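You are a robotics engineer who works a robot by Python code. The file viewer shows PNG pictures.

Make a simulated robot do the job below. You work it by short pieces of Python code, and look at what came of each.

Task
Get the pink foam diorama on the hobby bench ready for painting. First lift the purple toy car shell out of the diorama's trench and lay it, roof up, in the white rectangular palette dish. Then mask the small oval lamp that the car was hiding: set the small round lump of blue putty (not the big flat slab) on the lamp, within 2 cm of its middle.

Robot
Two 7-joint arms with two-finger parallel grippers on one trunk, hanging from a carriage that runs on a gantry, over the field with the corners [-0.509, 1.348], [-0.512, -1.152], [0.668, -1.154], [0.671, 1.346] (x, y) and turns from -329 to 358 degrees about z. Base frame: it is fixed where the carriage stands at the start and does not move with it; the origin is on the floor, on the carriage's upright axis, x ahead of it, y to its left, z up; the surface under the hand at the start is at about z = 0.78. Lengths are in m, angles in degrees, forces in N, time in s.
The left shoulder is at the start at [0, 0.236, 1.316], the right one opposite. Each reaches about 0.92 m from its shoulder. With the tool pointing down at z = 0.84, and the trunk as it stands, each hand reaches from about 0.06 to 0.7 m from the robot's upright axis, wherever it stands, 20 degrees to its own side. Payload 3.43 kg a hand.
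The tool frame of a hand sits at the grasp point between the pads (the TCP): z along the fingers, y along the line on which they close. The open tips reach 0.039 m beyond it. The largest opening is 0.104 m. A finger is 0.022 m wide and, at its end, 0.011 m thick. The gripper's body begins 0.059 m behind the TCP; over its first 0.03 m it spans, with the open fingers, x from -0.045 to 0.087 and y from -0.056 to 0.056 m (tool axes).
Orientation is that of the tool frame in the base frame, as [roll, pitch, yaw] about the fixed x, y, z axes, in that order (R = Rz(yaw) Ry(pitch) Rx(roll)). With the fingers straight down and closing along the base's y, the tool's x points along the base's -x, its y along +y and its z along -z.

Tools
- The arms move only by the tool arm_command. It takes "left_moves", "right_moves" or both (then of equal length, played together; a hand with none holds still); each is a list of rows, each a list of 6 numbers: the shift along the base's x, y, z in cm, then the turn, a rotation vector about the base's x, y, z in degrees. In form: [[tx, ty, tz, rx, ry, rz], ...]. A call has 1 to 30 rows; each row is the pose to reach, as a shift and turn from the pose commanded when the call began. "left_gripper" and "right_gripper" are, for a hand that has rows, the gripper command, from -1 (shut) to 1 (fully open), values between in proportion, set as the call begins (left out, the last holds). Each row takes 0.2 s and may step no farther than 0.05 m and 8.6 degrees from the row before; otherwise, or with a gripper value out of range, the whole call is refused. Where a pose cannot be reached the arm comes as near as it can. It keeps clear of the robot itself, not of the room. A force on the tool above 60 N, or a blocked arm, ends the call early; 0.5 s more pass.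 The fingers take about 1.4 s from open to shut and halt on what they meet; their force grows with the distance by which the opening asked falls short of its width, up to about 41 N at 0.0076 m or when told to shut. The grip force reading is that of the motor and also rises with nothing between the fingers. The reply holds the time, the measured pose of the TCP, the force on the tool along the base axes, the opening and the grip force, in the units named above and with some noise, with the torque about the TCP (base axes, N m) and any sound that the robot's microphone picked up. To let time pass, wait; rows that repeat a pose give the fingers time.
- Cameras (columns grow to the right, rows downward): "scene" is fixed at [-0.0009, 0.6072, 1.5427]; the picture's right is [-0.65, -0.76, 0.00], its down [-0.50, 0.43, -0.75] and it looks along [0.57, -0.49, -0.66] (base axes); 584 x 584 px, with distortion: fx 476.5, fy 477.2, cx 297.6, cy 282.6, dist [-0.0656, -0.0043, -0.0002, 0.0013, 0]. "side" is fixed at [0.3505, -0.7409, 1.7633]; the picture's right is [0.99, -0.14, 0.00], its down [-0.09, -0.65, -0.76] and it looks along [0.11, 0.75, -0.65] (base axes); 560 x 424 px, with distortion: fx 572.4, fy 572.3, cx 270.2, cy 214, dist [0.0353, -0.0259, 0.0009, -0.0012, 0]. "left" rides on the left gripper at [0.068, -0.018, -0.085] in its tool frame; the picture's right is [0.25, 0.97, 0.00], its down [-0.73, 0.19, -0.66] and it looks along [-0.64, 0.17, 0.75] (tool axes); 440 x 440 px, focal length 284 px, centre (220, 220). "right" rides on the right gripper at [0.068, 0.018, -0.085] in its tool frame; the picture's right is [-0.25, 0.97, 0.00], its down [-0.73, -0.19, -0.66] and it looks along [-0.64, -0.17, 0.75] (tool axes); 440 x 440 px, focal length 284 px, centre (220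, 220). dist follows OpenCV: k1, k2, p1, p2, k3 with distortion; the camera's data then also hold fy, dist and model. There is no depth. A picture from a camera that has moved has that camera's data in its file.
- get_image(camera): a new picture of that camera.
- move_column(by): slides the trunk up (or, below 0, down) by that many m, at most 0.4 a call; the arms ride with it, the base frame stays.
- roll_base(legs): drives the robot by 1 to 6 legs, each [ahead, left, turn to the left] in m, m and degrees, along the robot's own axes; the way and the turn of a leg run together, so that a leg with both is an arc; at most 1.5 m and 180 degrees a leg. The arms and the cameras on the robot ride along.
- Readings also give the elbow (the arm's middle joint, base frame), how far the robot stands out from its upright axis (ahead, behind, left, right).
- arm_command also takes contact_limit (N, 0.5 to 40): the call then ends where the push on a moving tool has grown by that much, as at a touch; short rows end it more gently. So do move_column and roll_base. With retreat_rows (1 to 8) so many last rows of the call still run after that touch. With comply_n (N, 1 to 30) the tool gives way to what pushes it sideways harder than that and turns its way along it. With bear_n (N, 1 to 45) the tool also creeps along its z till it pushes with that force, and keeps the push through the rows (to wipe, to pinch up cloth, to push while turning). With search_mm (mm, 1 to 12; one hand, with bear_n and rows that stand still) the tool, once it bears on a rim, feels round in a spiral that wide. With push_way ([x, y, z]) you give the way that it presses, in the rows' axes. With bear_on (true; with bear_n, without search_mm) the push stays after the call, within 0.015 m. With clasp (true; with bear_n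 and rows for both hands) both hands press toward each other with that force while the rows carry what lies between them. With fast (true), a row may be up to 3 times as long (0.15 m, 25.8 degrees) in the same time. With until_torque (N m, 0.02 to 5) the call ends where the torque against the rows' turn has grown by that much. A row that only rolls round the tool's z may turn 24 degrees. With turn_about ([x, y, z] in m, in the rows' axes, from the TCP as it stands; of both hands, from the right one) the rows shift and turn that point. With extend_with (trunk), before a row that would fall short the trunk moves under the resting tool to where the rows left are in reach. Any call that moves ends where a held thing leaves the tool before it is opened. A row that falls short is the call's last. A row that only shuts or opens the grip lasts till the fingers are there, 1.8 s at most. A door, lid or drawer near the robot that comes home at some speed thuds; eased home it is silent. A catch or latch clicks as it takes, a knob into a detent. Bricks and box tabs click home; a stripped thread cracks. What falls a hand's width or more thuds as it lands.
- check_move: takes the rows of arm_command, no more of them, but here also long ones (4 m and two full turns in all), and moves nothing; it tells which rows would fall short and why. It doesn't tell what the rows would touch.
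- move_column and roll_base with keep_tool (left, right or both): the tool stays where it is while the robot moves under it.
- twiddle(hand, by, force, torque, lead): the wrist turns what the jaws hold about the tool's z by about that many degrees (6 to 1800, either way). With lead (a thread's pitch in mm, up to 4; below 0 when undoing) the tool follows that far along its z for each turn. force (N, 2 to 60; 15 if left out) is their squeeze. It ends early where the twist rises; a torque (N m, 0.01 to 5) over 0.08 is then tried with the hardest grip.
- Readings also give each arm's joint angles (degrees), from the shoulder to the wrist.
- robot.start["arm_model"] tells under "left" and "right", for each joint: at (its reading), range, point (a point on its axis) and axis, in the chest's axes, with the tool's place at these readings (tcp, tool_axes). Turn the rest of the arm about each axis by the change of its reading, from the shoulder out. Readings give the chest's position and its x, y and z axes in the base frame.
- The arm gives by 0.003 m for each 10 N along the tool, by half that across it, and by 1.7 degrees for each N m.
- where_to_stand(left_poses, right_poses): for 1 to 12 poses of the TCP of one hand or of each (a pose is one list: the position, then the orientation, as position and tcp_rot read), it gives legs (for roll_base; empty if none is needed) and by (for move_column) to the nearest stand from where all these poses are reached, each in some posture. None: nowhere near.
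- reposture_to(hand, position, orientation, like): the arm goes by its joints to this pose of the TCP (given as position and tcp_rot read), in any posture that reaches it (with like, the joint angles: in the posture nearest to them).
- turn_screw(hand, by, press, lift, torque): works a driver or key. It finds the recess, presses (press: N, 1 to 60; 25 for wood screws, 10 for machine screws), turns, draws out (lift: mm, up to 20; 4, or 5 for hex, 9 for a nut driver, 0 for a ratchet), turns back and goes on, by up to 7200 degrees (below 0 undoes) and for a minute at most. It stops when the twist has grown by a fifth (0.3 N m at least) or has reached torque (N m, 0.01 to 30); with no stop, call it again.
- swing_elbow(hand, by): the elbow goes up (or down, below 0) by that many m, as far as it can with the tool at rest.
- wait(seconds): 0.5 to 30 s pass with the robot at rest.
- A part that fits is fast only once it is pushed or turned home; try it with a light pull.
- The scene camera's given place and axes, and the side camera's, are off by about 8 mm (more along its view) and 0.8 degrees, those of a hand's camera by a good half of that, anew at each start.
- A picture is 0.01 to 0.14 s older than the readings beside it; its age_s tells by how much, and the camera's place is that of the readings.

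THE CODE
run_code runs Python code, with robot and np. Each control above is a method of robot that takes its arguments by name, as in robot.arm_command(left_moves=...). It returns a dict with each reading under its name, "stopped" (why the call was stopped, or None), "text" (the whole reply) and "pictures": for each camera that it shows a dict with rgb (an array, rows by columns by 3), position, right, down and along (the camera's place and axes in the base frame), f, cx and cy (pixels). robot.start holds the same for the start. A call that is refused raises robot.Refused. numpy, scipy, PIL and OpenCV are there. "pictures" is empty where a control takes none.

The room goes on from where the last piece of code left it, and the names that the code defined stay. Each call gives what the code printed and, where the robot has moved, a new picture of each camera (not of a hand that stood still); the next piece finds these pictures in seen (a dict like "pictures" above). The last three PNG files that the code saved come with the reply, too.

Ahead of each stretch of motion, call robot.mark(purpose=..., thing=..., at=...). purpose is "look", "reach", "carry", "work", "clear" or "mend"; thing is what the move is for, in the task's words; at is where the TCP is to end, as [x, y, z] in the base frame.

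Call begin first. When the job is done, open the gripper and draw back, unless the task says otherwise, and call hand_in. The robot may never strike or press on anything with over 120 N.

Request:
begin()

```text
The code runs in /workdir/runs/start0.
t: 0.0
left_position: [0.3792, 0.4379, 1.0663]
left_tcp_rot: [-180.0, 0.0, -179.9]
left_force: [-0.3, 0.1, -0.4]
left_moment: [-0.02, 0.03, 0.01]
left_finger_gap: 0.1039
left_finger_force: 0.1
left_joint angles: [28.0, -30.4, 93.4, 55.1, 105.8, 163.9, 77.8]
left_elbow: [0.0697, 0.2717, 1.1354]
right_position: [0.5426, -0.0062, 1.1504]
right_tcp_rot: [180.0, 0.0, 180.0]
right_force: [-0.5, -0.7, -0.5]
right_moment: [-0.01, 0.01, -0.02]
right_finger_gap: 0.1042
right_finger_force: 0.1
right_joint angles: [-23.0, 30.0, 62.5, 25.5, 105.8, 163.9, 128.8]
right_elbow: [0.2223, -0.1384, 1.217]
trunk travel left (down, up): [-0.489, 0.151]
robot x, y, heading: [-0.0006, -0.0004, -0.1]
stands out: [0.607, 0.16, 0.504, 0.329]
chest position: [0.0005, 0.0002, 1.3152]
chest axes: [[1.0, 0.0, 0.0], [0.0, 1.0, 0.0], [0.0, 0.0, 1.0]]
at 0 s; pictures: scene, right, left, side
```

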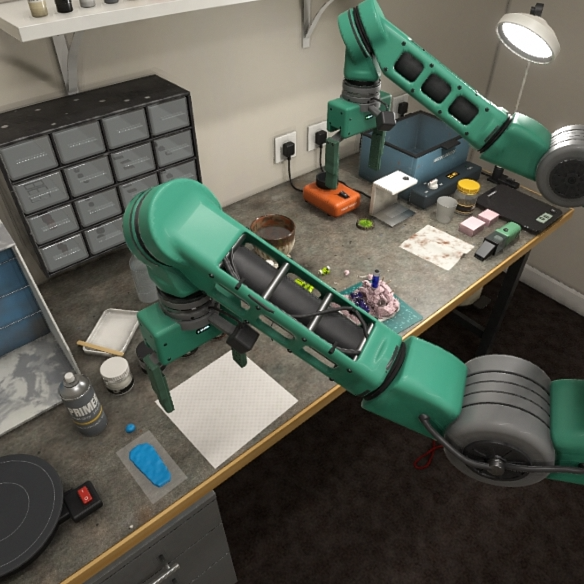

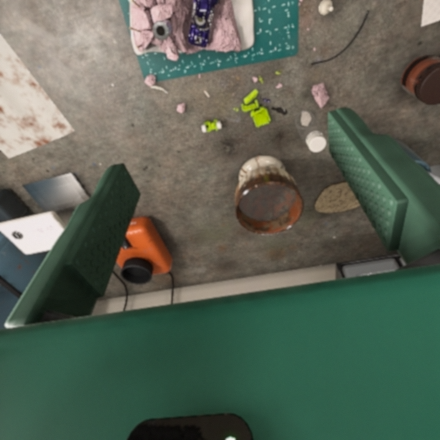

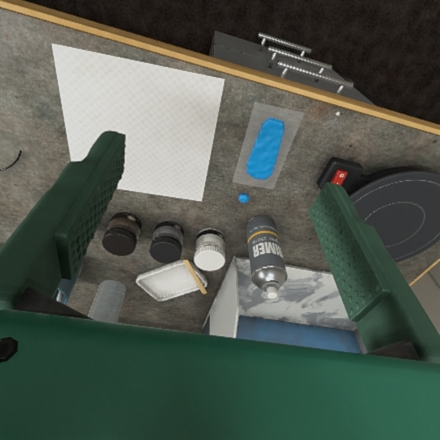

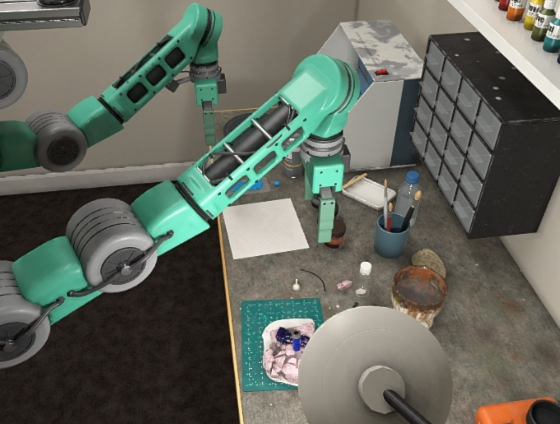

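```python
from PIL import Image
import cv2
print(robot.start.keys())
P=robot.start['pictures']
for k,v in P.items():
    print(k,{a:(b if a!='rgb' else b.shape) for a,b in v.items()})
def crop(p,box,name,s=6):
    im=Image.fromarray(p['rgb']).crop(box)
    im=im.resize((im.width*s,im.height*s),Image.BICUBIC); im.save(name)
crop(P['scene'],(310,230,450,360),'a.png',7)
crop(P['side'],(230,280,350,410),'b.png',7)
crop(P['right'],(110,0,310,140),'c.png',5)
print(robot.start['arm_model'])
```

```text
dict_keys(['stopped', 'text', 't', 'left_position', 'left_tcp_rot', 'left_force', 'left_moment', 'left_finger_gap', 'left_finger_force', 'left_joint angles', 'left_elbow', 'right_position', 'right_tcp_rot', 'right_force', 'right_moment', 'right_finger_gap', 'right_finger_force', 'right_joint angles', 'right_elbow', 'trunk travel left (down, up)', 'robot x, y, heading', 'stands out', 'chest position', 'chest axes', 'pictures', 'arm_model'])
scene {'position': array([-9.0000e-04,  6.0720e-01,  1.5427e+00]), 'right': array([-0.6544, -0.7562,  0.    ]), 'down': array([-0.5   ,  0.4327, -0.7502]), 'along': array([ 0.5672, -0.4909, -0.6613]), 'f': 476.5, 'cx': 297.6, 'cy': 282.6, 'fy': 477.2, 'dist': array([-0.0656, -0.0043, -0.0002,  0.0013,  0.    ]), 'model': 'radial', 'age_s': 0.057, 'rgb': (584, 584, 3)}
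right {'position': array([0.4757, 0.0137, 1.2343]), 'right': array([0.2533, 0.9674, 0.0012]), 'down': array([ 0.7297, -0.1919,  0.6563]), 'along': array([ 0.6352, -0.1653, -0.7544]), 'f': 284.1, 'cx': 220.0, 'cy': 220.0, 'age_s': 0.032, 'rgb': (440, 440, 3)}
left {'position': array([0.3109, 0.4191, 1.1498]), 'right': array([-0.2537,  0.9673, -0.0013]), 'down': array([0.7291, 0.1921, 0.6569]), 'along': array([ 0.6356,  0.1658, -0.754 ]), 'f': 284.1, 'cx': 220.0, 'cy': 220.0, 'age_s': 0.022, 'rgb': (440, 440, 3)}
side {'position': array([ 0.3505, -0.7409,  1.7633]), 'right': array([ 0.9895, -0.1449,  0.    ]), 'down': array([-0.0945, -0.6458, -0.7576]), 'along': array([ 0.1097,  0.7496, -0.6527]), 'f': 572.4, 'cx': 270.2, 'cy': 214.0, 'fy': 572.3, 'dist': array([ 0.0353, -0.0259,  0.0009, -0.0012,  0.    ]), 'model': 'radial', 'age_s': 0.098, 'rgb': (424, 560, 3)}
{'left': {'at': [28.02, -30.41, 93.38, 55.08, 105.82, 163.86, 77.81], 'range': [[-107.0, 107.0], [-66.0, 124.0], [-26.0, 95.0], [2.0, 147.0], [-164.0, 164.0], [-164.0, 164.0], [-172.0, 172.0]], 'point': [[0.0, 0.2359, 0.1028], [0.0, 0.2359, 0.0], [-0.0723, 0.1975, -0.1394], [0.07, 0.2731, -0.1795], [0.1794, 0.3314, -0.1559], [0.3789, 0.4376, -0.0355], [0.3789, 0.4376, -0.1055]], 'axis': [[0.0, 0.0, 1.0], [0.4698, -0.8828, 0.0], [0.4698, -0.8828, 0.0], [0.4698, -0.8828, 0.0], [-0.7791, -0.4146, -0.4703], [-0.8465, -0.183, 0.5], [-0.0001, -0.0001, 1.0]], 'slides': [False, False, False, False, False, False, False], 'tcp': [0.379, 0.4376, -0.25], 'tool_axes': [[-1.0, 0.0, -0.0001], [0.0, 1.0, 0.0001], [0.0001, 0.0001, -1.0]]}, 'right': {'at': [-23.02, 30.0, 62.52, 25.53, 105.82, 163.87, 128.84], 'range': [[-107.0, 107.0], [-66.0, 124.0], [-26.0, 95.0], [2.0, 147.0], [-164.0, 164.0], [-164.0, 164.0], [-172.0, 172.0]],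 'point': [[0.0, -0.2359, 0.1028], [0.0, -0.2359, 0.0], [0.0744, -0.2043, -0.14], [0.2216, -0.1418, -0.0954], [0.3357, -0.0933, -0.0719], [0.5437, -0.0049, 0.0485], [0.5437, -0.0049, -0.0215]], 'axis': [[0.0, 0.0, -1.0], [0.391, -0.9204, 0.0], [0.391, -0.9204, 0.0], [0.391, -0.9204, 0.0], [0.8123, 0.3451, 0.4702], [0.6745, 0.543, -0.5001], [0.0, 0.0, -1.0]], 'slides': [False, False, False, False, False, False, False], 'tcp': [0.5437, -0.0049, -0.166], 'tool_axes': [[-1.0, 0.0, 0.0], [0.0, 1.0, 0.0], [0.0, 0.0, -1.0]]}}
at 0 s; pictures: a.png, b.png, c.png
```

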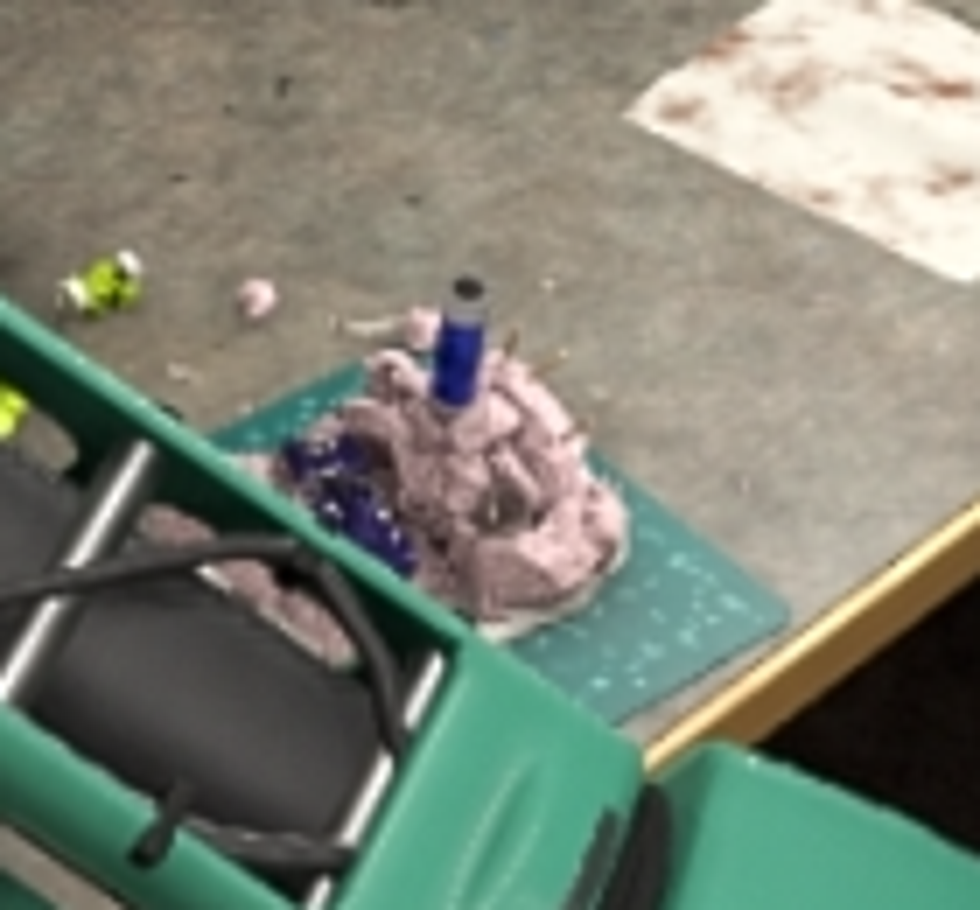

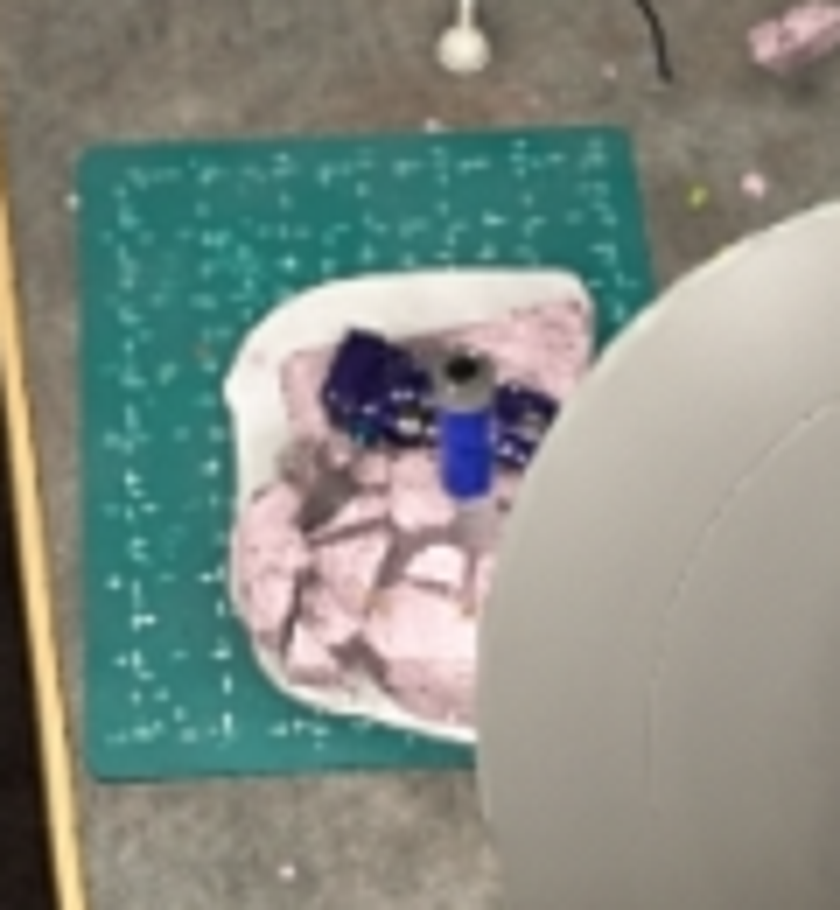

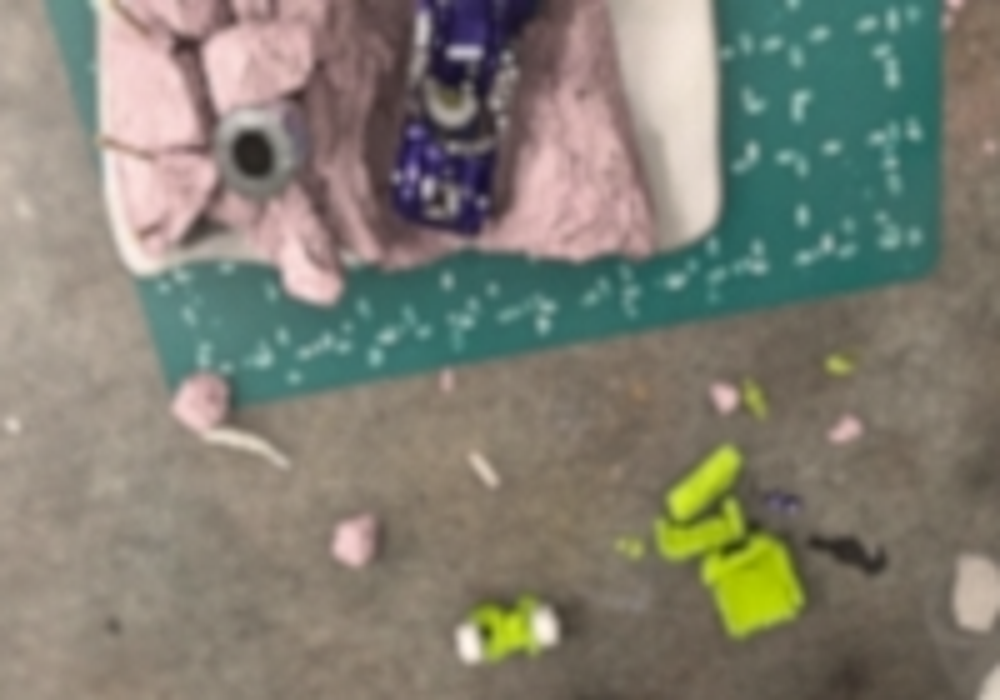

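```python
def ray(p,u,v):
    if 'dist' in p:
        K=np.array([[p['f'],0,p['cx']],[0,p.get('fy',p['f']),p['cy']],[0,0,1]])
        x,y=cv2.undistortPoints(np.array([[[u,v]]],float),K,np.array(p['dist'],float))[0,0]
    else:
        x=(u-p['cx'])/p['f'];y=(v-p['cy'])/p['f']
    d=x*np.array(p['right'])+y*np.array(p['down'])+np.array(p['along'])
    return np.array(p['position']),d/np.linalg.norm(d)
def onz(p,u,v,z):
    o,d=ray(p,u,v); return o+d*(z-o[2])/d[2]
def proj(p,X):
    X=np.array(X,float)-p['position']
    c=np.array([X@p['right'],X@p['down'],X@p['along']])
    if 'dist' in p:
        K=np.array([[p['f'],0,p['cx']],[0,p.get('fy',p['f']),p['cy']],[0,0,1]])
        return cv2.projectPoints(c[None],np.zeros(3),np.zeros(3),K,np.array(p['dist'],float))[0][0,0]
    return np.array([p['cx']+p['f']*c[0]/c[2],p['cy']+p['f']*c[1]/c[2]])
def tri(*obs):
    A=np.zeros((3,3));b=np.zeros(3);R=[]
    for p,u,v in obs:
        o,d=ray(p,u,v);M=np.eye(3)-np.outer(d,d);A+=M;b+=M@o;R.append((M,o))
    X=np.linalg.solve(A,b)
    return X.round(4),[round(float(np.linalg.norm(M@(X-o))),4) for M,o in R]
np.set_printoptions(precision=4,suppress=True)
S,D,R,L=P['scene'],P['side'],P['right'],P['left']
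print('chimney top',tri((S,310+468/7,230+288/7),(D,230+461/7,280+369/7),(R,110+253/5,153/5)))
print('mat corner far-left',tri((D,230+625/7,280+128/7),(R,110+935/5,272/5)))
print('mat corner near right',tri((D,230+92/7,280+778/7),(S,310+788/7,230+612/7)))
print('putty',tri((S,130.5,427.5),(L,243.5,198.5),(D,276.5,183.5)))
print('car front R',onz(R,110+440/5,210/5,0.81))
crop(S,(60,290,200,500),'a.png',5)
crop(L,(90,170,300,330),'b.png',5)
crop(D,(250,140,450,300),'c.png',5)
```

```text
chimney top (array([ 0.5023, -0.0611,  0.858 ]), [0.0023, 0.0021, 0.0037])
mat corner far-left (array([0.589 , 0.1001, 0.7631]), [0.0021, 0.0021])
mat corner near right (array([ 0.3894, -0.1107,  0.7615]), [0.0004, 0.0004])
putty (array([0.5598, 0.5278, 0.7744]), [0.0052, 0.0104, 0.0067])
car front R [ 0.5334 -0.03    0.81  ]
at 0 s; pictures: a.png, b.png, c.png
```

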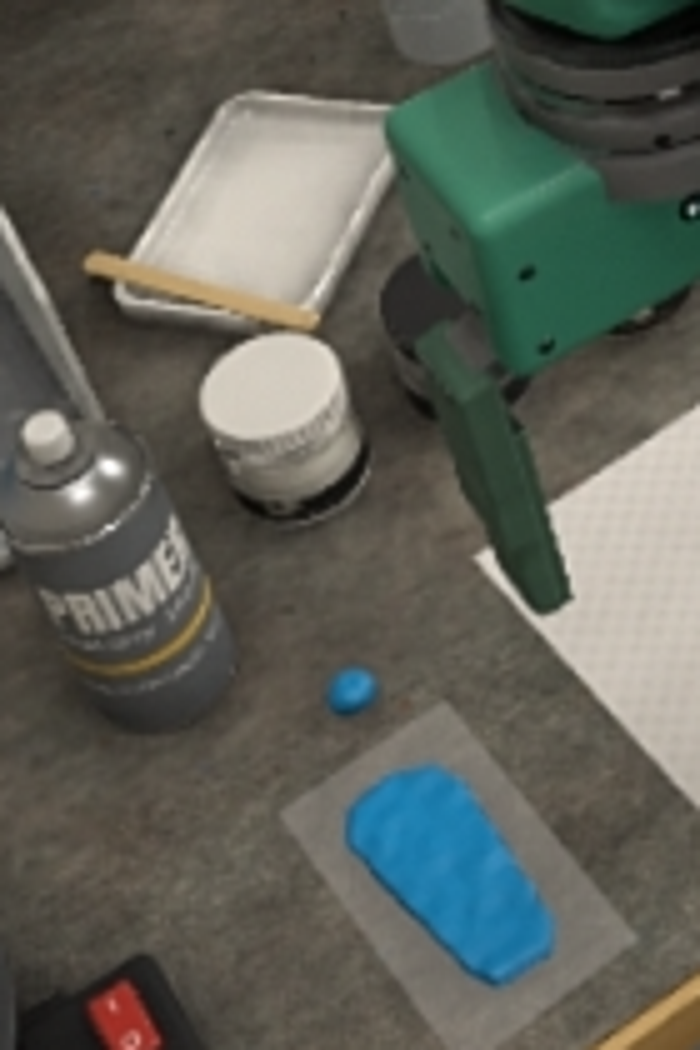

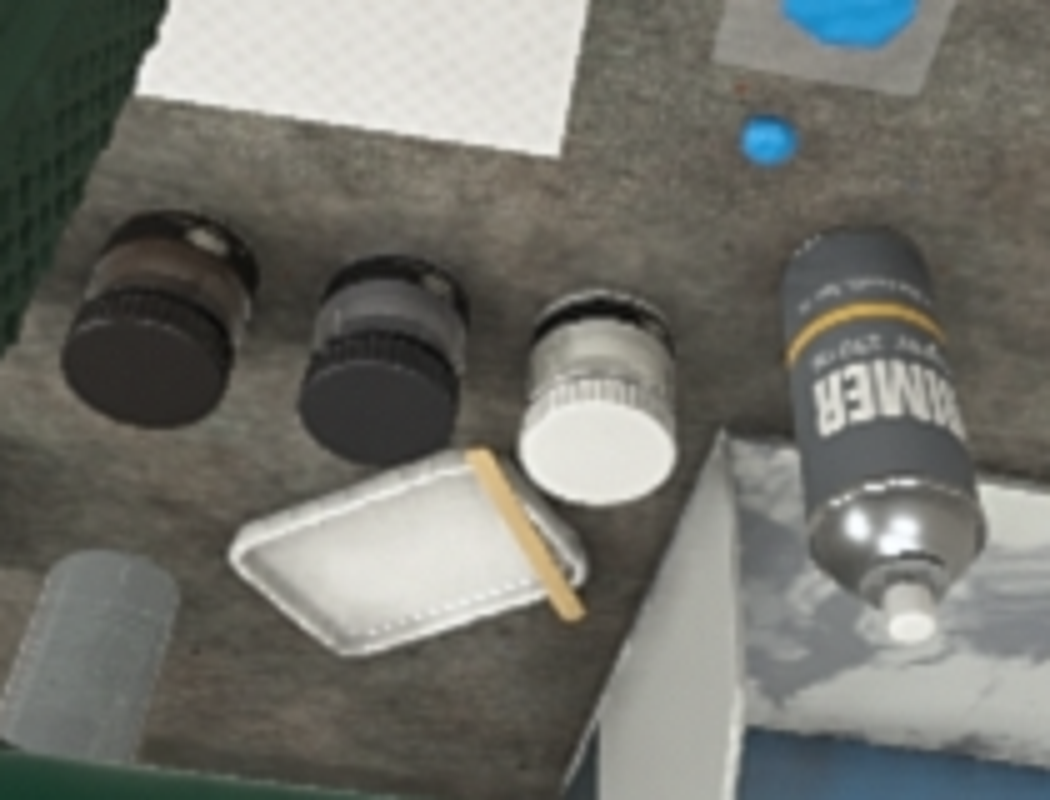

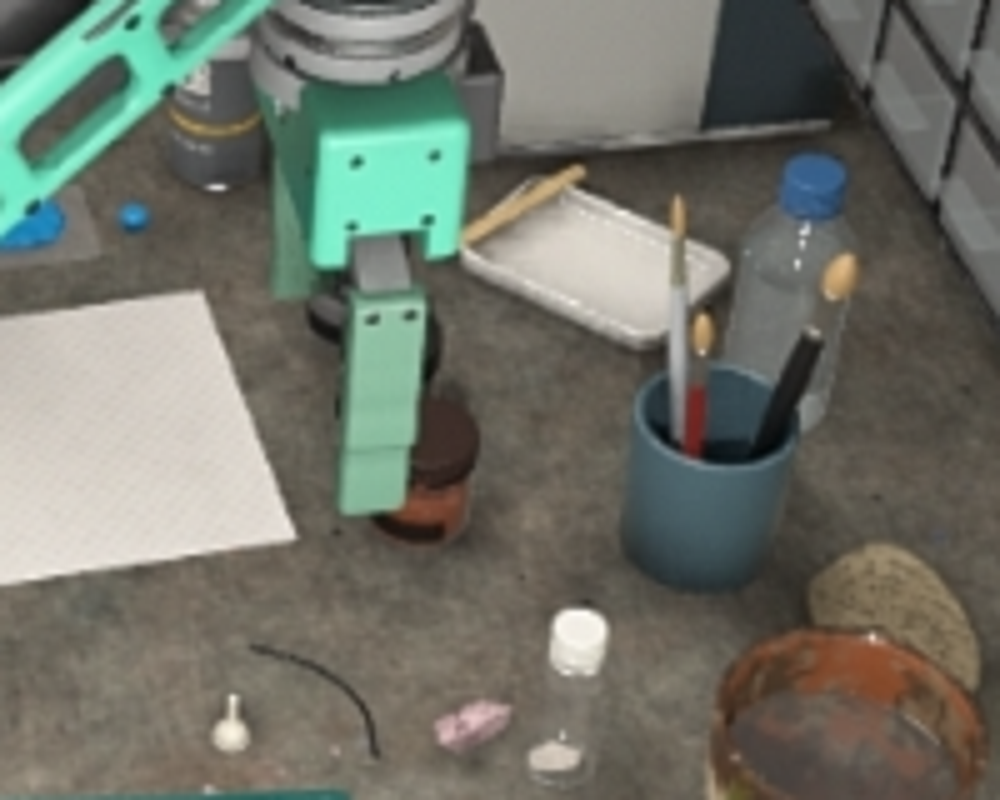

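```python
from PIL import ImageDraw
def gcrop(p,box,name,s=6,step=10,pts=None):
    im=Image.fromarray(p['rgb']).crop(box)
    im=im.resize((im.width*s,im.height*s),Image.BICUBIC)
    d=ImageDraw.Draw(im)
    for u in range((box[0]//step+1)*step,box[2],step):
        x=(u+0.5-box[0])*s; d.line([(x,0),(x,8)],fill=(255,255,0)); d.text((x+2,8),str(u),fill=(255,255,0))
    for v in range((box[1]//step+1)*step,box[3],step):
        y=(v+0.5-box[1])*s; d.line([(0,y),(8,y)],fill=(255,255,0)); d.text((10,y-5),str(v),fill=(255,255,0))
    if pts is not None:
        for (u,v) in pts:
            x=(u+0.5-box[0])*s;y=(v+0.5-box[1])*s
            d.line([(x-5,y),(x+5,y)],fill=(255,0,0));d.line([(x,y-5),(x,y+5)],fill=(255,0,0))
    im.save(name)
gcrop(S,(100,330,320,520),'a.png',5,20)
gcrop(L,(0,20,360,230),'b.png',4,20)
gcrop(D,(210,170,400,330),'c.png',6,20)
```

```text
at 0 s; pictures: a.png, b.png, c.png
```

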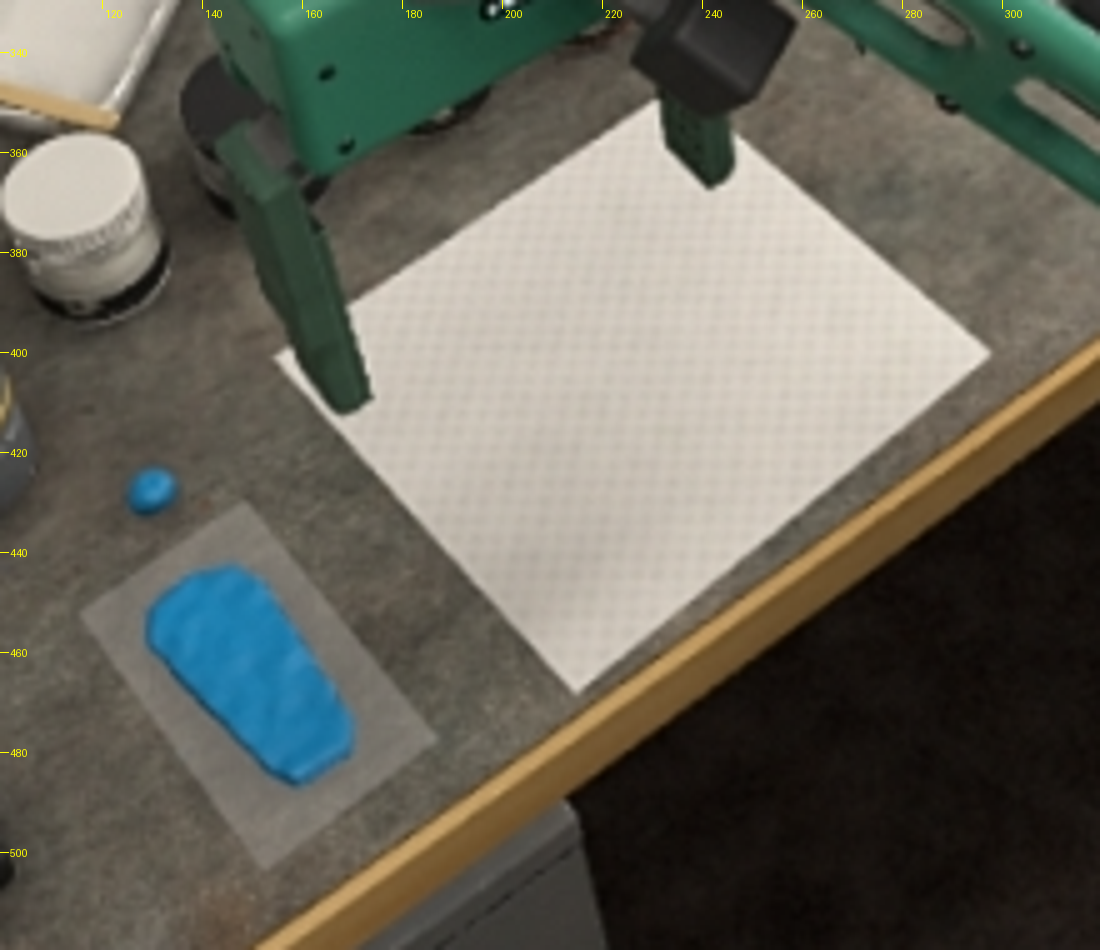

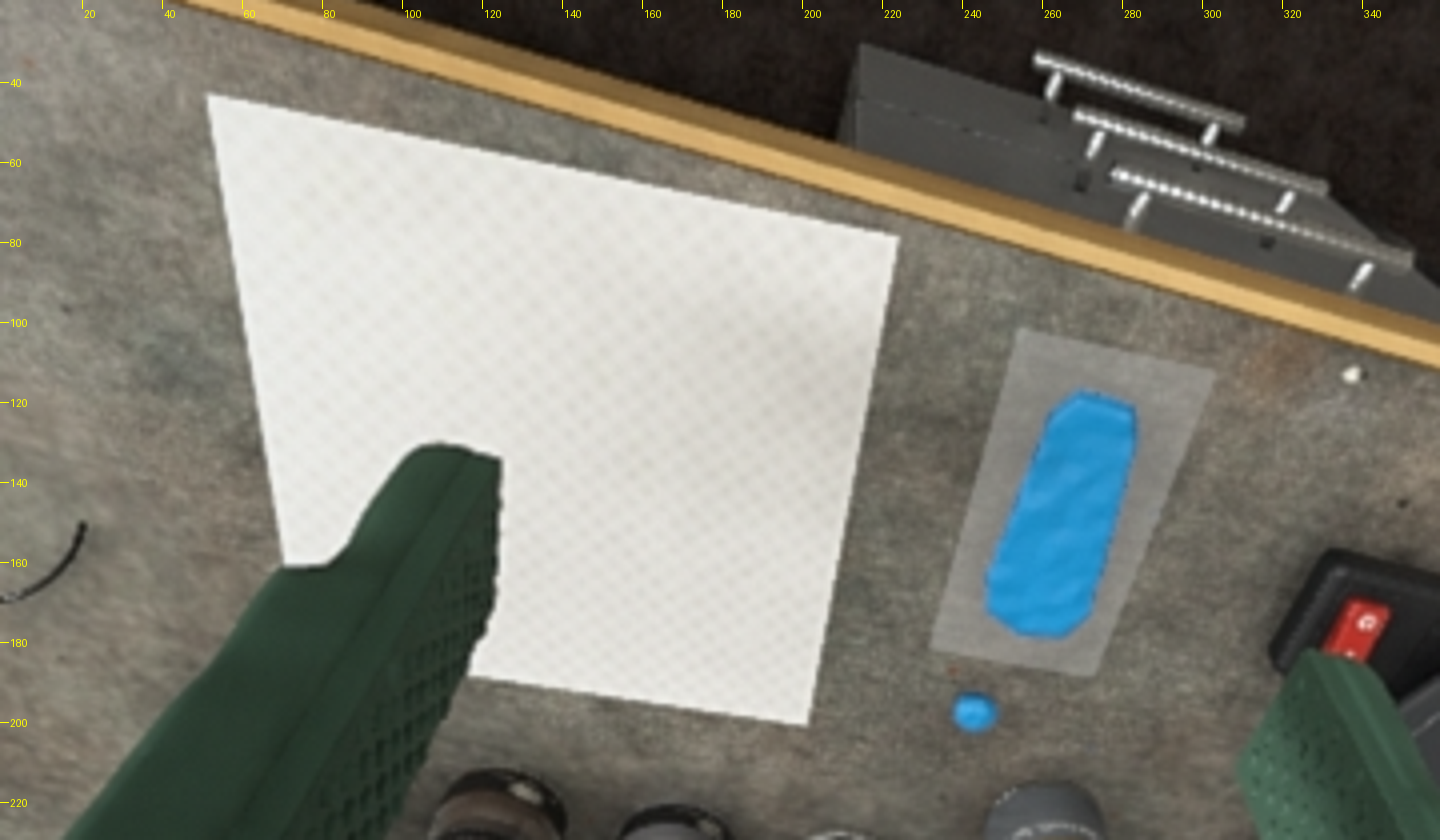

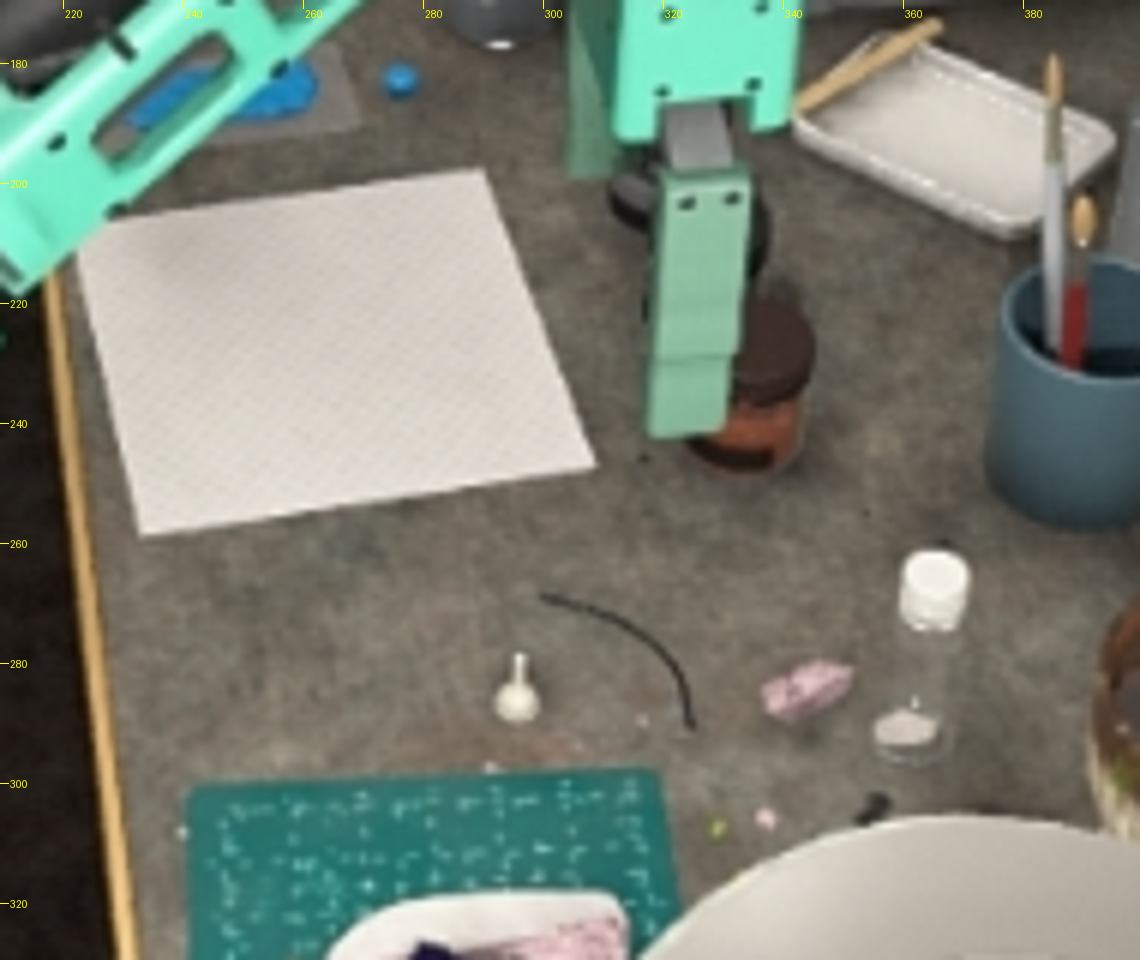

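```python
gcrop(S,(240,180,500,350),'a.png',5,20)
gcrop(R,(0,0,440,250),'b.png',3,20)
gcrop(D,(230,250,460,424),'c.png',5,20)
```

```text
at 0 s; pictures: a.png, b.png, c.png
```

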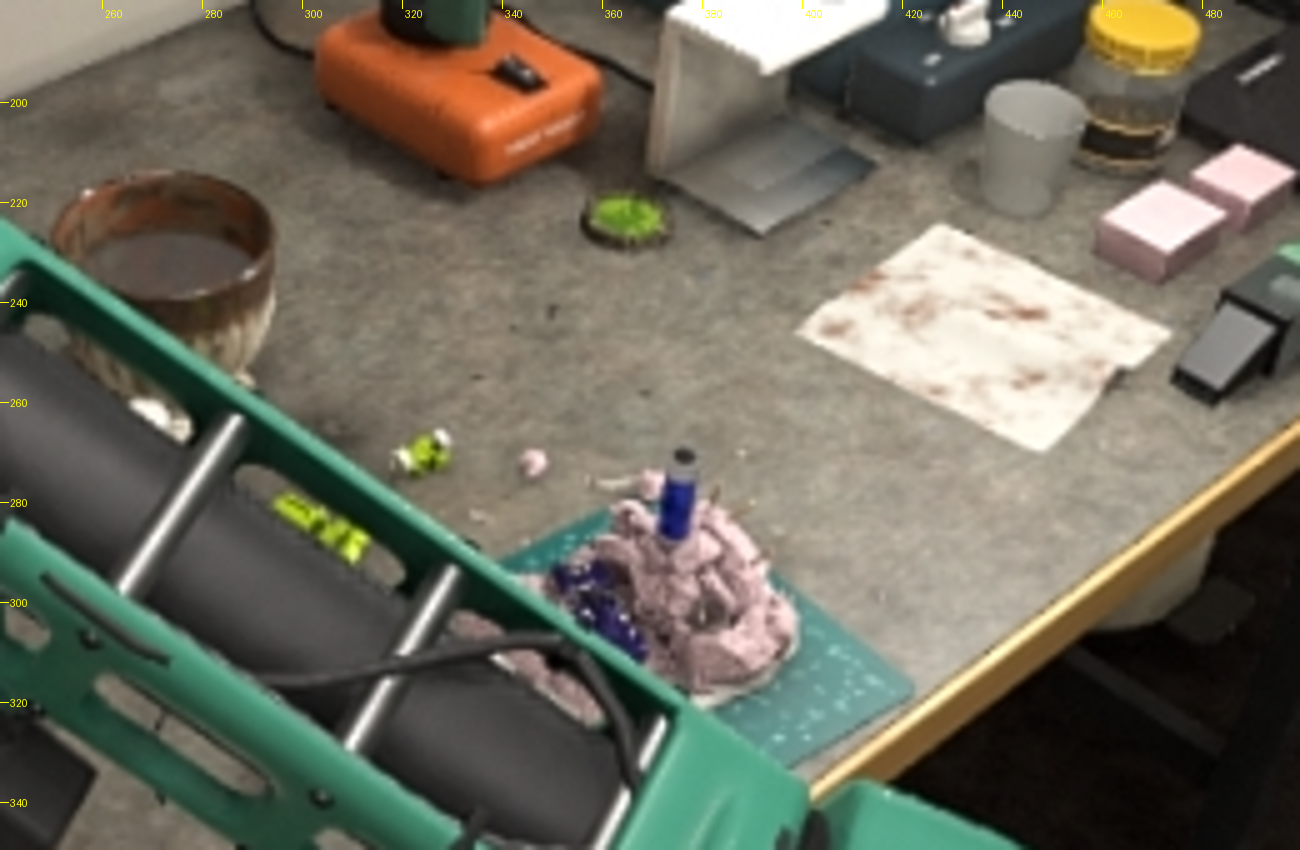

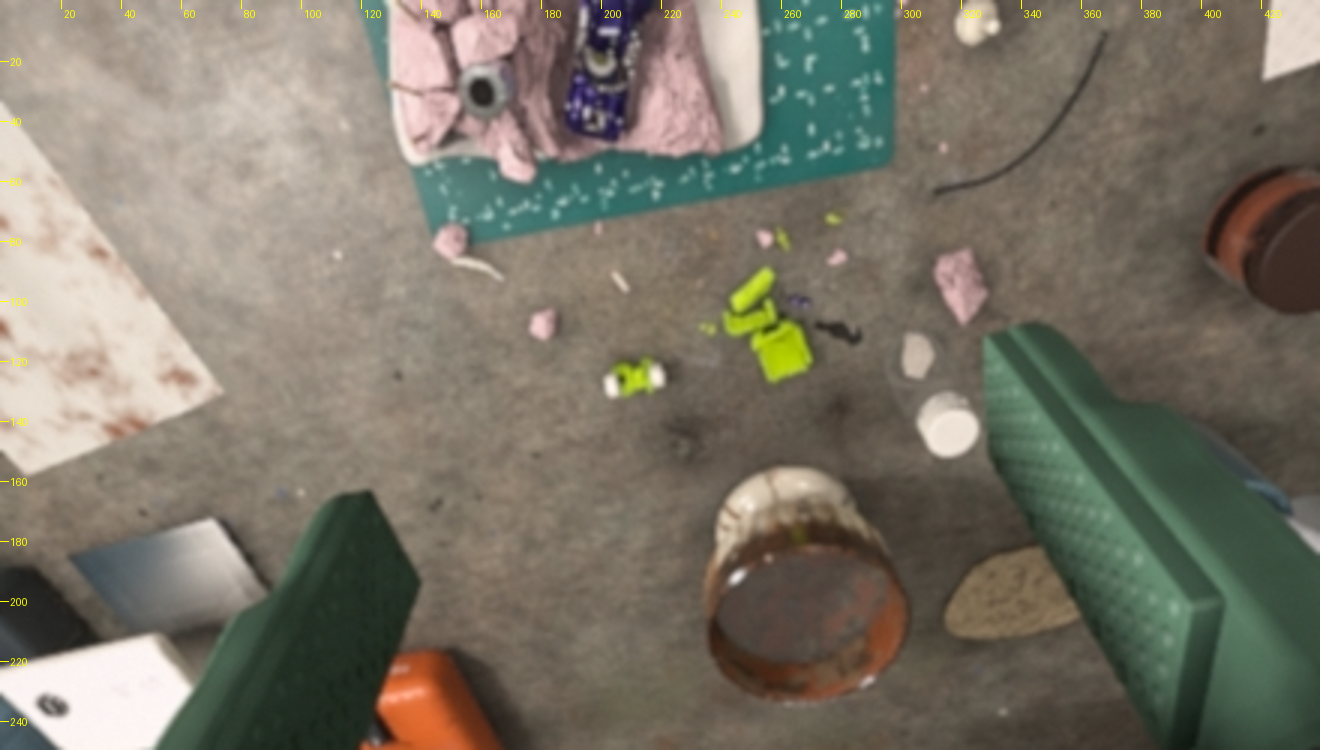

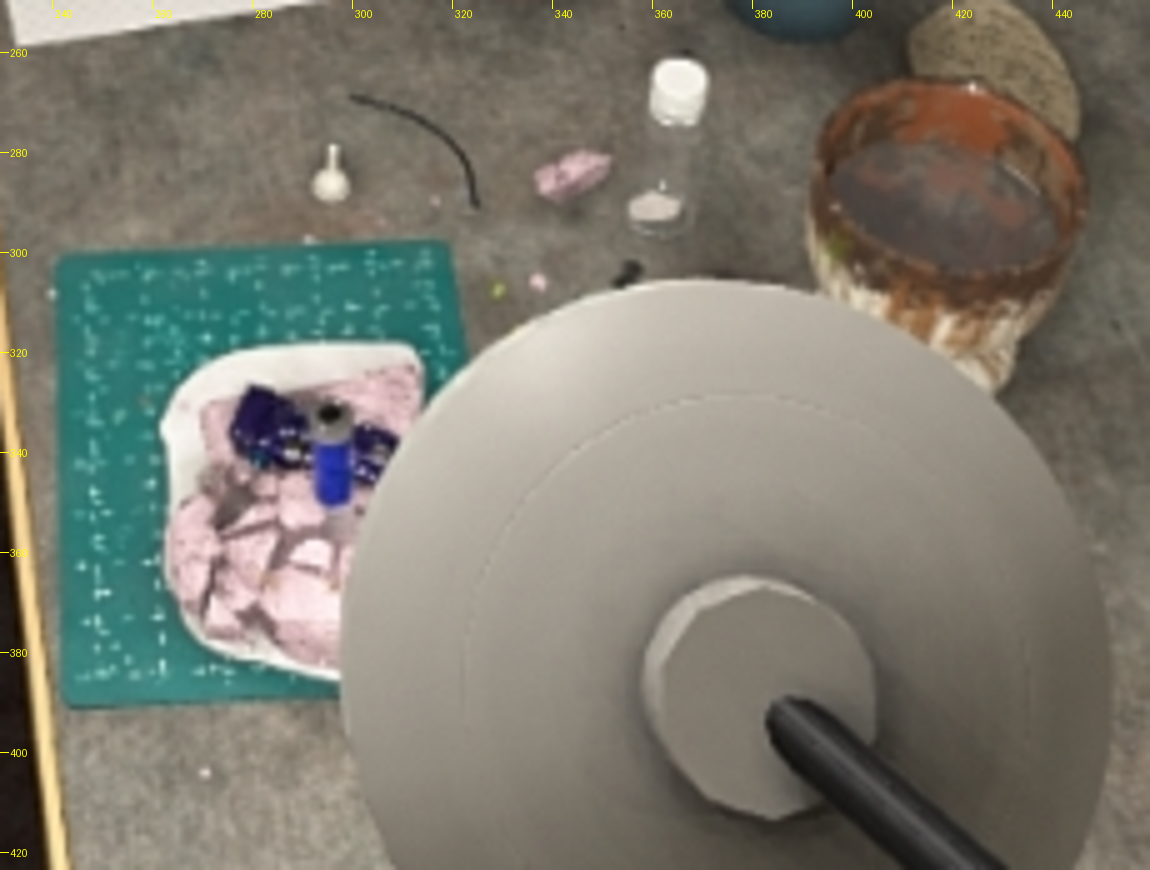

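```python
from scipy.optimize import least_squares
from scipy.spatial.transform import Rotation as Rot
def adj(p,cam,x):
    # x: rotation (cam axes, rad), shift (cam axes, m)
    A=np.array([p['right'],p['down'],p['along']],float).T
    U,_,Vt=np.linalg.svd(A);A=U@Vt
    B=A@Rot.from_rotvec(x[:3]).as_matrix()
    q=dict(p);q['position']=np.array(p['position'])+A@x[3:]
    q['right'],q['down'],q['along']=B.T
    return q
views={'S':('scene',S),'D':('side',D),'R':('right',R),'L':('left',L)}
pts={ # name:(dz above table or None, {view:(u,v)})
'A':(0.0005,dict(S=(100+991/5,330+353/5),L=(208/4,20+95/4),D=(210+140/6,170+536/6))),
'B':(0.0005,dict(S=(100+577/5,330+694/5),L=(899/4,20+238/4))),
'C':(0.0005,dict(S=(100+275/5,330+357/5),L=(808/4,20+725/4),D=(210+484/6,170+169/6))),
'Dd':(0.0005,dict(D=(210+597/6,170+466/6),R=(1264/3,80/3))),
'W1':(0,dict(S=(100+245/5,330+501/5),L=(931/4,20+649/4),D=(210+361/6,170+127/6))),
'W2':(0,dict(S=(100+80/5,330+612/5),L=(1097/4,20+677/4))),
'W3':(0,dict(S=(100+268/5,330+870/5),L=(1216/4,20+372/4))),
'W4':(0,dict(S=(100+437/5,330+739/5),L=(1020/4,20+327/4))),
'wire1':(0.001,dict(L=(84/4,20+523/4),D=(210+541/6,170+597/6),R=(1105/3,32/3))),
'wire2':(0.001,dict(D=(210+692/6,170+728/6),R=(934/3,192/3))),
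'mat1':(0.002,dict(D=(230+447/5,250+241/5),R=(891/3,165/3))),
'mat2':(0.002,dict(D=(230+63/5,250+709/5),S=(240+914/5,180+690/5))),
'rag1':(0.001,dict(S=(240+796/5,180+332/5),R=(224/3,393/3))),
'rag2':(0.001,dict(S=(240+942/5,180+223/5),R=(29/3,474/3))),
'pl1':(None,dict(S=(240+762/5,180+236/5),R=(215/3,517/3))),
'pl2':(None,dict(S=(240+877/5,180+163/5),R=(71/3,557/3))),
'lump':(None,dict(S=(240+534/5,180+462/5),R=(543/3,324/3))),
'toy':(None,dict(S=(240+423/5,180+455/5),R=(634/3,378/3))),
'chim':(None,dict(S=(310+468/7,230+288/7),D=(230+461/7,280+369/7),R=(110+253/5,153/5))),
'putty':(None,dict(S=(100+152/5,330+490/5),L=(975/4,20+712/4),D=(210+401/6,170+80/6))),
'cap':(None,dict(D=(230+679/5,250+75/5),R=(951/3,432/3))),
'sp1':(0.002,dict(D=(230+538/5,250+282/5),R=(837/3,258/3))),
'sp2':(0.001,dict(D=(230+498/5,250+290/5),R=(833/3,218/3))),
'spot':(0,dict(D=(210+644/6,170+458/6),R=(1259/3,130/3))),
'noz':(None,dict(S=(60+45/5,290+428/5),L=(90+910/5,170+622/5))),
'wjar':(None,dict(S=(60+272/5,290+388/5),L=(90+598/5,170+452/5))),
}
known=[('S',(100+350/5,330+404/5),(0.3792,0.4379+0.0575,1.0273),2.0),
       ('S',(100+715/5,330+178/5),(0.3792,0.4379-0.0575,1.0273),2.0),
       ('D',(210+688/6,170+434/6),(0.5426,-0.0062-0.063,1.1114),1.5)]
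cams=['scene','side','right','left']
def BA(zprior=(0.78,0.015),verbose=True):
    names=list(pts)
    X0=np.array([tri(*[(views[k][1],*uv) for k,uv in pts[n][1].items()])[0] for n in names])
    def res(x,ret=False):
        c={n:x[6*i:6*i+6] for i,n in enumerate(cams)};zt=x[24];X=x[25:].reshape(-1,3)
        V={k:adj(p,cn,c[cn]) for k,(cn,p) in views.items()}
        r=[];rep={}
        for n,Xi in zip(names,X):
            dz,ob=pts[n]
            for k,uv in ob.items():
                e=proj(V[k],Xi)-uv; r+=list(e/0.6); rep[n+':'+k]=e
            if dz is not None:r.append((Xi[2]-zt-dz)/0.001)
        for k,uv,Xk,s in known:
            e=proj(V[k],Xk)-uv;r+=list(e/s);rep['known'+k+str(uv)]=e
        for n in cams:
            f=1 if n in('scene','side') else 0.55
            r+=list(c[n][:3]/(np.radians(0.55)*f));r+=list(c[n][3:]/(np.array([.005,.005,.009])*f))
        r.append((zt-zprior[0])/zprior[1])
        if ret:return c,zt,dict(zip(names,X)),rep
        return np.array(r)
    s=least_squares(res,np.r_[np.zeros(24),0.77,X0.ravel()],loss='soft_l1',f_scale=2,x_scale=0.01)
    c,zt,X,rep=res(s.x,True)
    if verbose:
        cov=np.linalg.inv(s.jac.T@s.jac)
        print('zt',zt,np.sqrt(cov[24,24]))
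        for n in cams:print(n,np.degrees(c[n][:3]),c[n][3:])
        for n in X:print(n,X[n])
        print({k:v.round(1) for k,v in rep.items() if np.abs(v).max()>0.9})
    return c,zt,X
C,zt,X=BA()
```

```text
zt 0.7776461912849192 0.002941906039394165
scene [ 0.217  -0.0338 -0.2542] [-0.0008 -0.0111  0.0067]
side [0.2721 0.2303 0.0158] [ 0.0017 -0.0004  0.0134]
right [-0.2679 -0.458   0.2633] [ 0.0002  0.0032 -0.0039]
left [0.113  0.0405 0.2024] [-0.0016 -0.0016 -0.0046]
A [0.4131 0.248  0.7781]
B [0.3999 0.4471 0.7781]
C [0.5896 0.4596 0.7778]
Dd [0.6018 0.2608 0.7781]
W1 [0.5405 0.4984 0.7776]
W2 [0.5371 0.5658 0.7778]
W3 [0.4132 0.5588 0.7776]
W4 [0.4161 0.4919 0.7776]
wire1 [0.5644 0.1898 0.7792]
wire2 [0.6089 0.1147 0.7787]
mat1 [0.5914 0.0955 0.7798]
mat2 [ 0.3957 -0.1117  0.7791]
rag1 [ 0.6081 -0.278   0.7786]
rag2 [ 0.622  -0.4222  0.7786]
pl1 [ 0.6759 -0.328   0.7831]
pl2 [ 0.6745 -0.4277  0.7909]
lump [ 0.6176 -0.0892  0.7839]
toy [ 0.6587 -0.0513  0.783 ]
chim [ 0.5058 -0.0614  0.8737]
putty [0.5626 0.5233 0.7825]
cap [0.6876 0.0968 0.8697]
sp1 [0.6261 0.0656 0.78  ]
sp2 [0.6076 0.0659 0.7787]
spot [0.6223 0.2625 0.7777]
noz [0.6182 0.5726 0.9203]
wjar [0.6678 0.4926 0.8324]
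{'knownS(170.0, 410.8)': array([-0.1, -2.4]), 'knownS(243.0, 365.6)': array([-0.4, -2.6]), 'knownD(324.6666666666667, 242.33333333333331)': array([-1.1,  0.2])}
at 0 s; pictures: none, as the robot has not moved
```

```python
def cal(p,cam): return adj(p,cam,C[cam])
Sc,Dc,Rc,Lc=cal(S,'scene'),cal(D,'side'),cal(R,'right'),cal(L,'left')
print('dish corners')
print(tri((Sc,60+237/5,290+90/5),(Lc,90+343/5,170+660/5),(Dc,250+730/5,140+262/5)))
print(tri((Sc,60+108/5,290+298/5),(Lc,90+592/5,170+572/5),(Dc,250+545/5,140+175/5)))
print(tri((Lc,90+228/5,170+552/5),(Dc,250+645/5,140+342/5)))
print(tri((Sc,60+305/5,290+325/5),(Lc,90+470/5,170+447/5),(Dc,250+457/5,140+255/5)))
print('stick')
print(tri((Sc,60+88/5,290+262/5),(Lc,90+574/5,170+615/5),(Dc,250+583/5,140+171/5)))
print(tri((Sc,60+317/5,290+321/5),(Lc,90+476/5,170+452/5),(Dc,250+462/5,140+240/5)))
print('bottle cap',onz(Dc,250+815/5,140+170/5,0.95),onz(Dc,250+815/5,140+170/5,0.98), 'base',onz(Dc,250+775/5,140+400/5,0.778),onz(Lc,90+115/5,170+590/5,0.778))
print('cup base',onz(Dc,250+695/5,140+535/5,0.778))
gcrop(S,(335,265,405,335),'a.png',14,10)
gcrop(D,(255,310,325,380),'b.png',14,10)
gcrop(R,(150,0,250,70),'c.png',12,10)
```

```text
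dish corners
(array([0.8745, 0.4242, 0.7939]), [0.0012, 0.001, 0.0016])
(array([0.7968, 0.5194, 0.788 ]), [0.0013, 0.0022, 0.001])
(array([0.8103, 0.3684, 0.7915]), [0.0017, 0.0017])
(array([0.7314, 0.4581, 0.786 ]), [0.0027, 0.0033, 0.0009])
stick
(array([0.819 , 0.5175, 0.792 ]), [0.0014, 0.0013, 0.0011])
(array([0.7294, 0.4578, 0.792 ]), [0.0031, 0.0028, 0.0058])
bottle cap [0.85   0.2966 0.95  ] [0.8315 0.2583 0.98  ] base [0.8683 0.3265 0.778 ] [0.8718 0.3208 0.778 ]
cup base [0.7964 0.2348 0.778 ]
at 0 s; pictures: a.png, b.png, c.png
```

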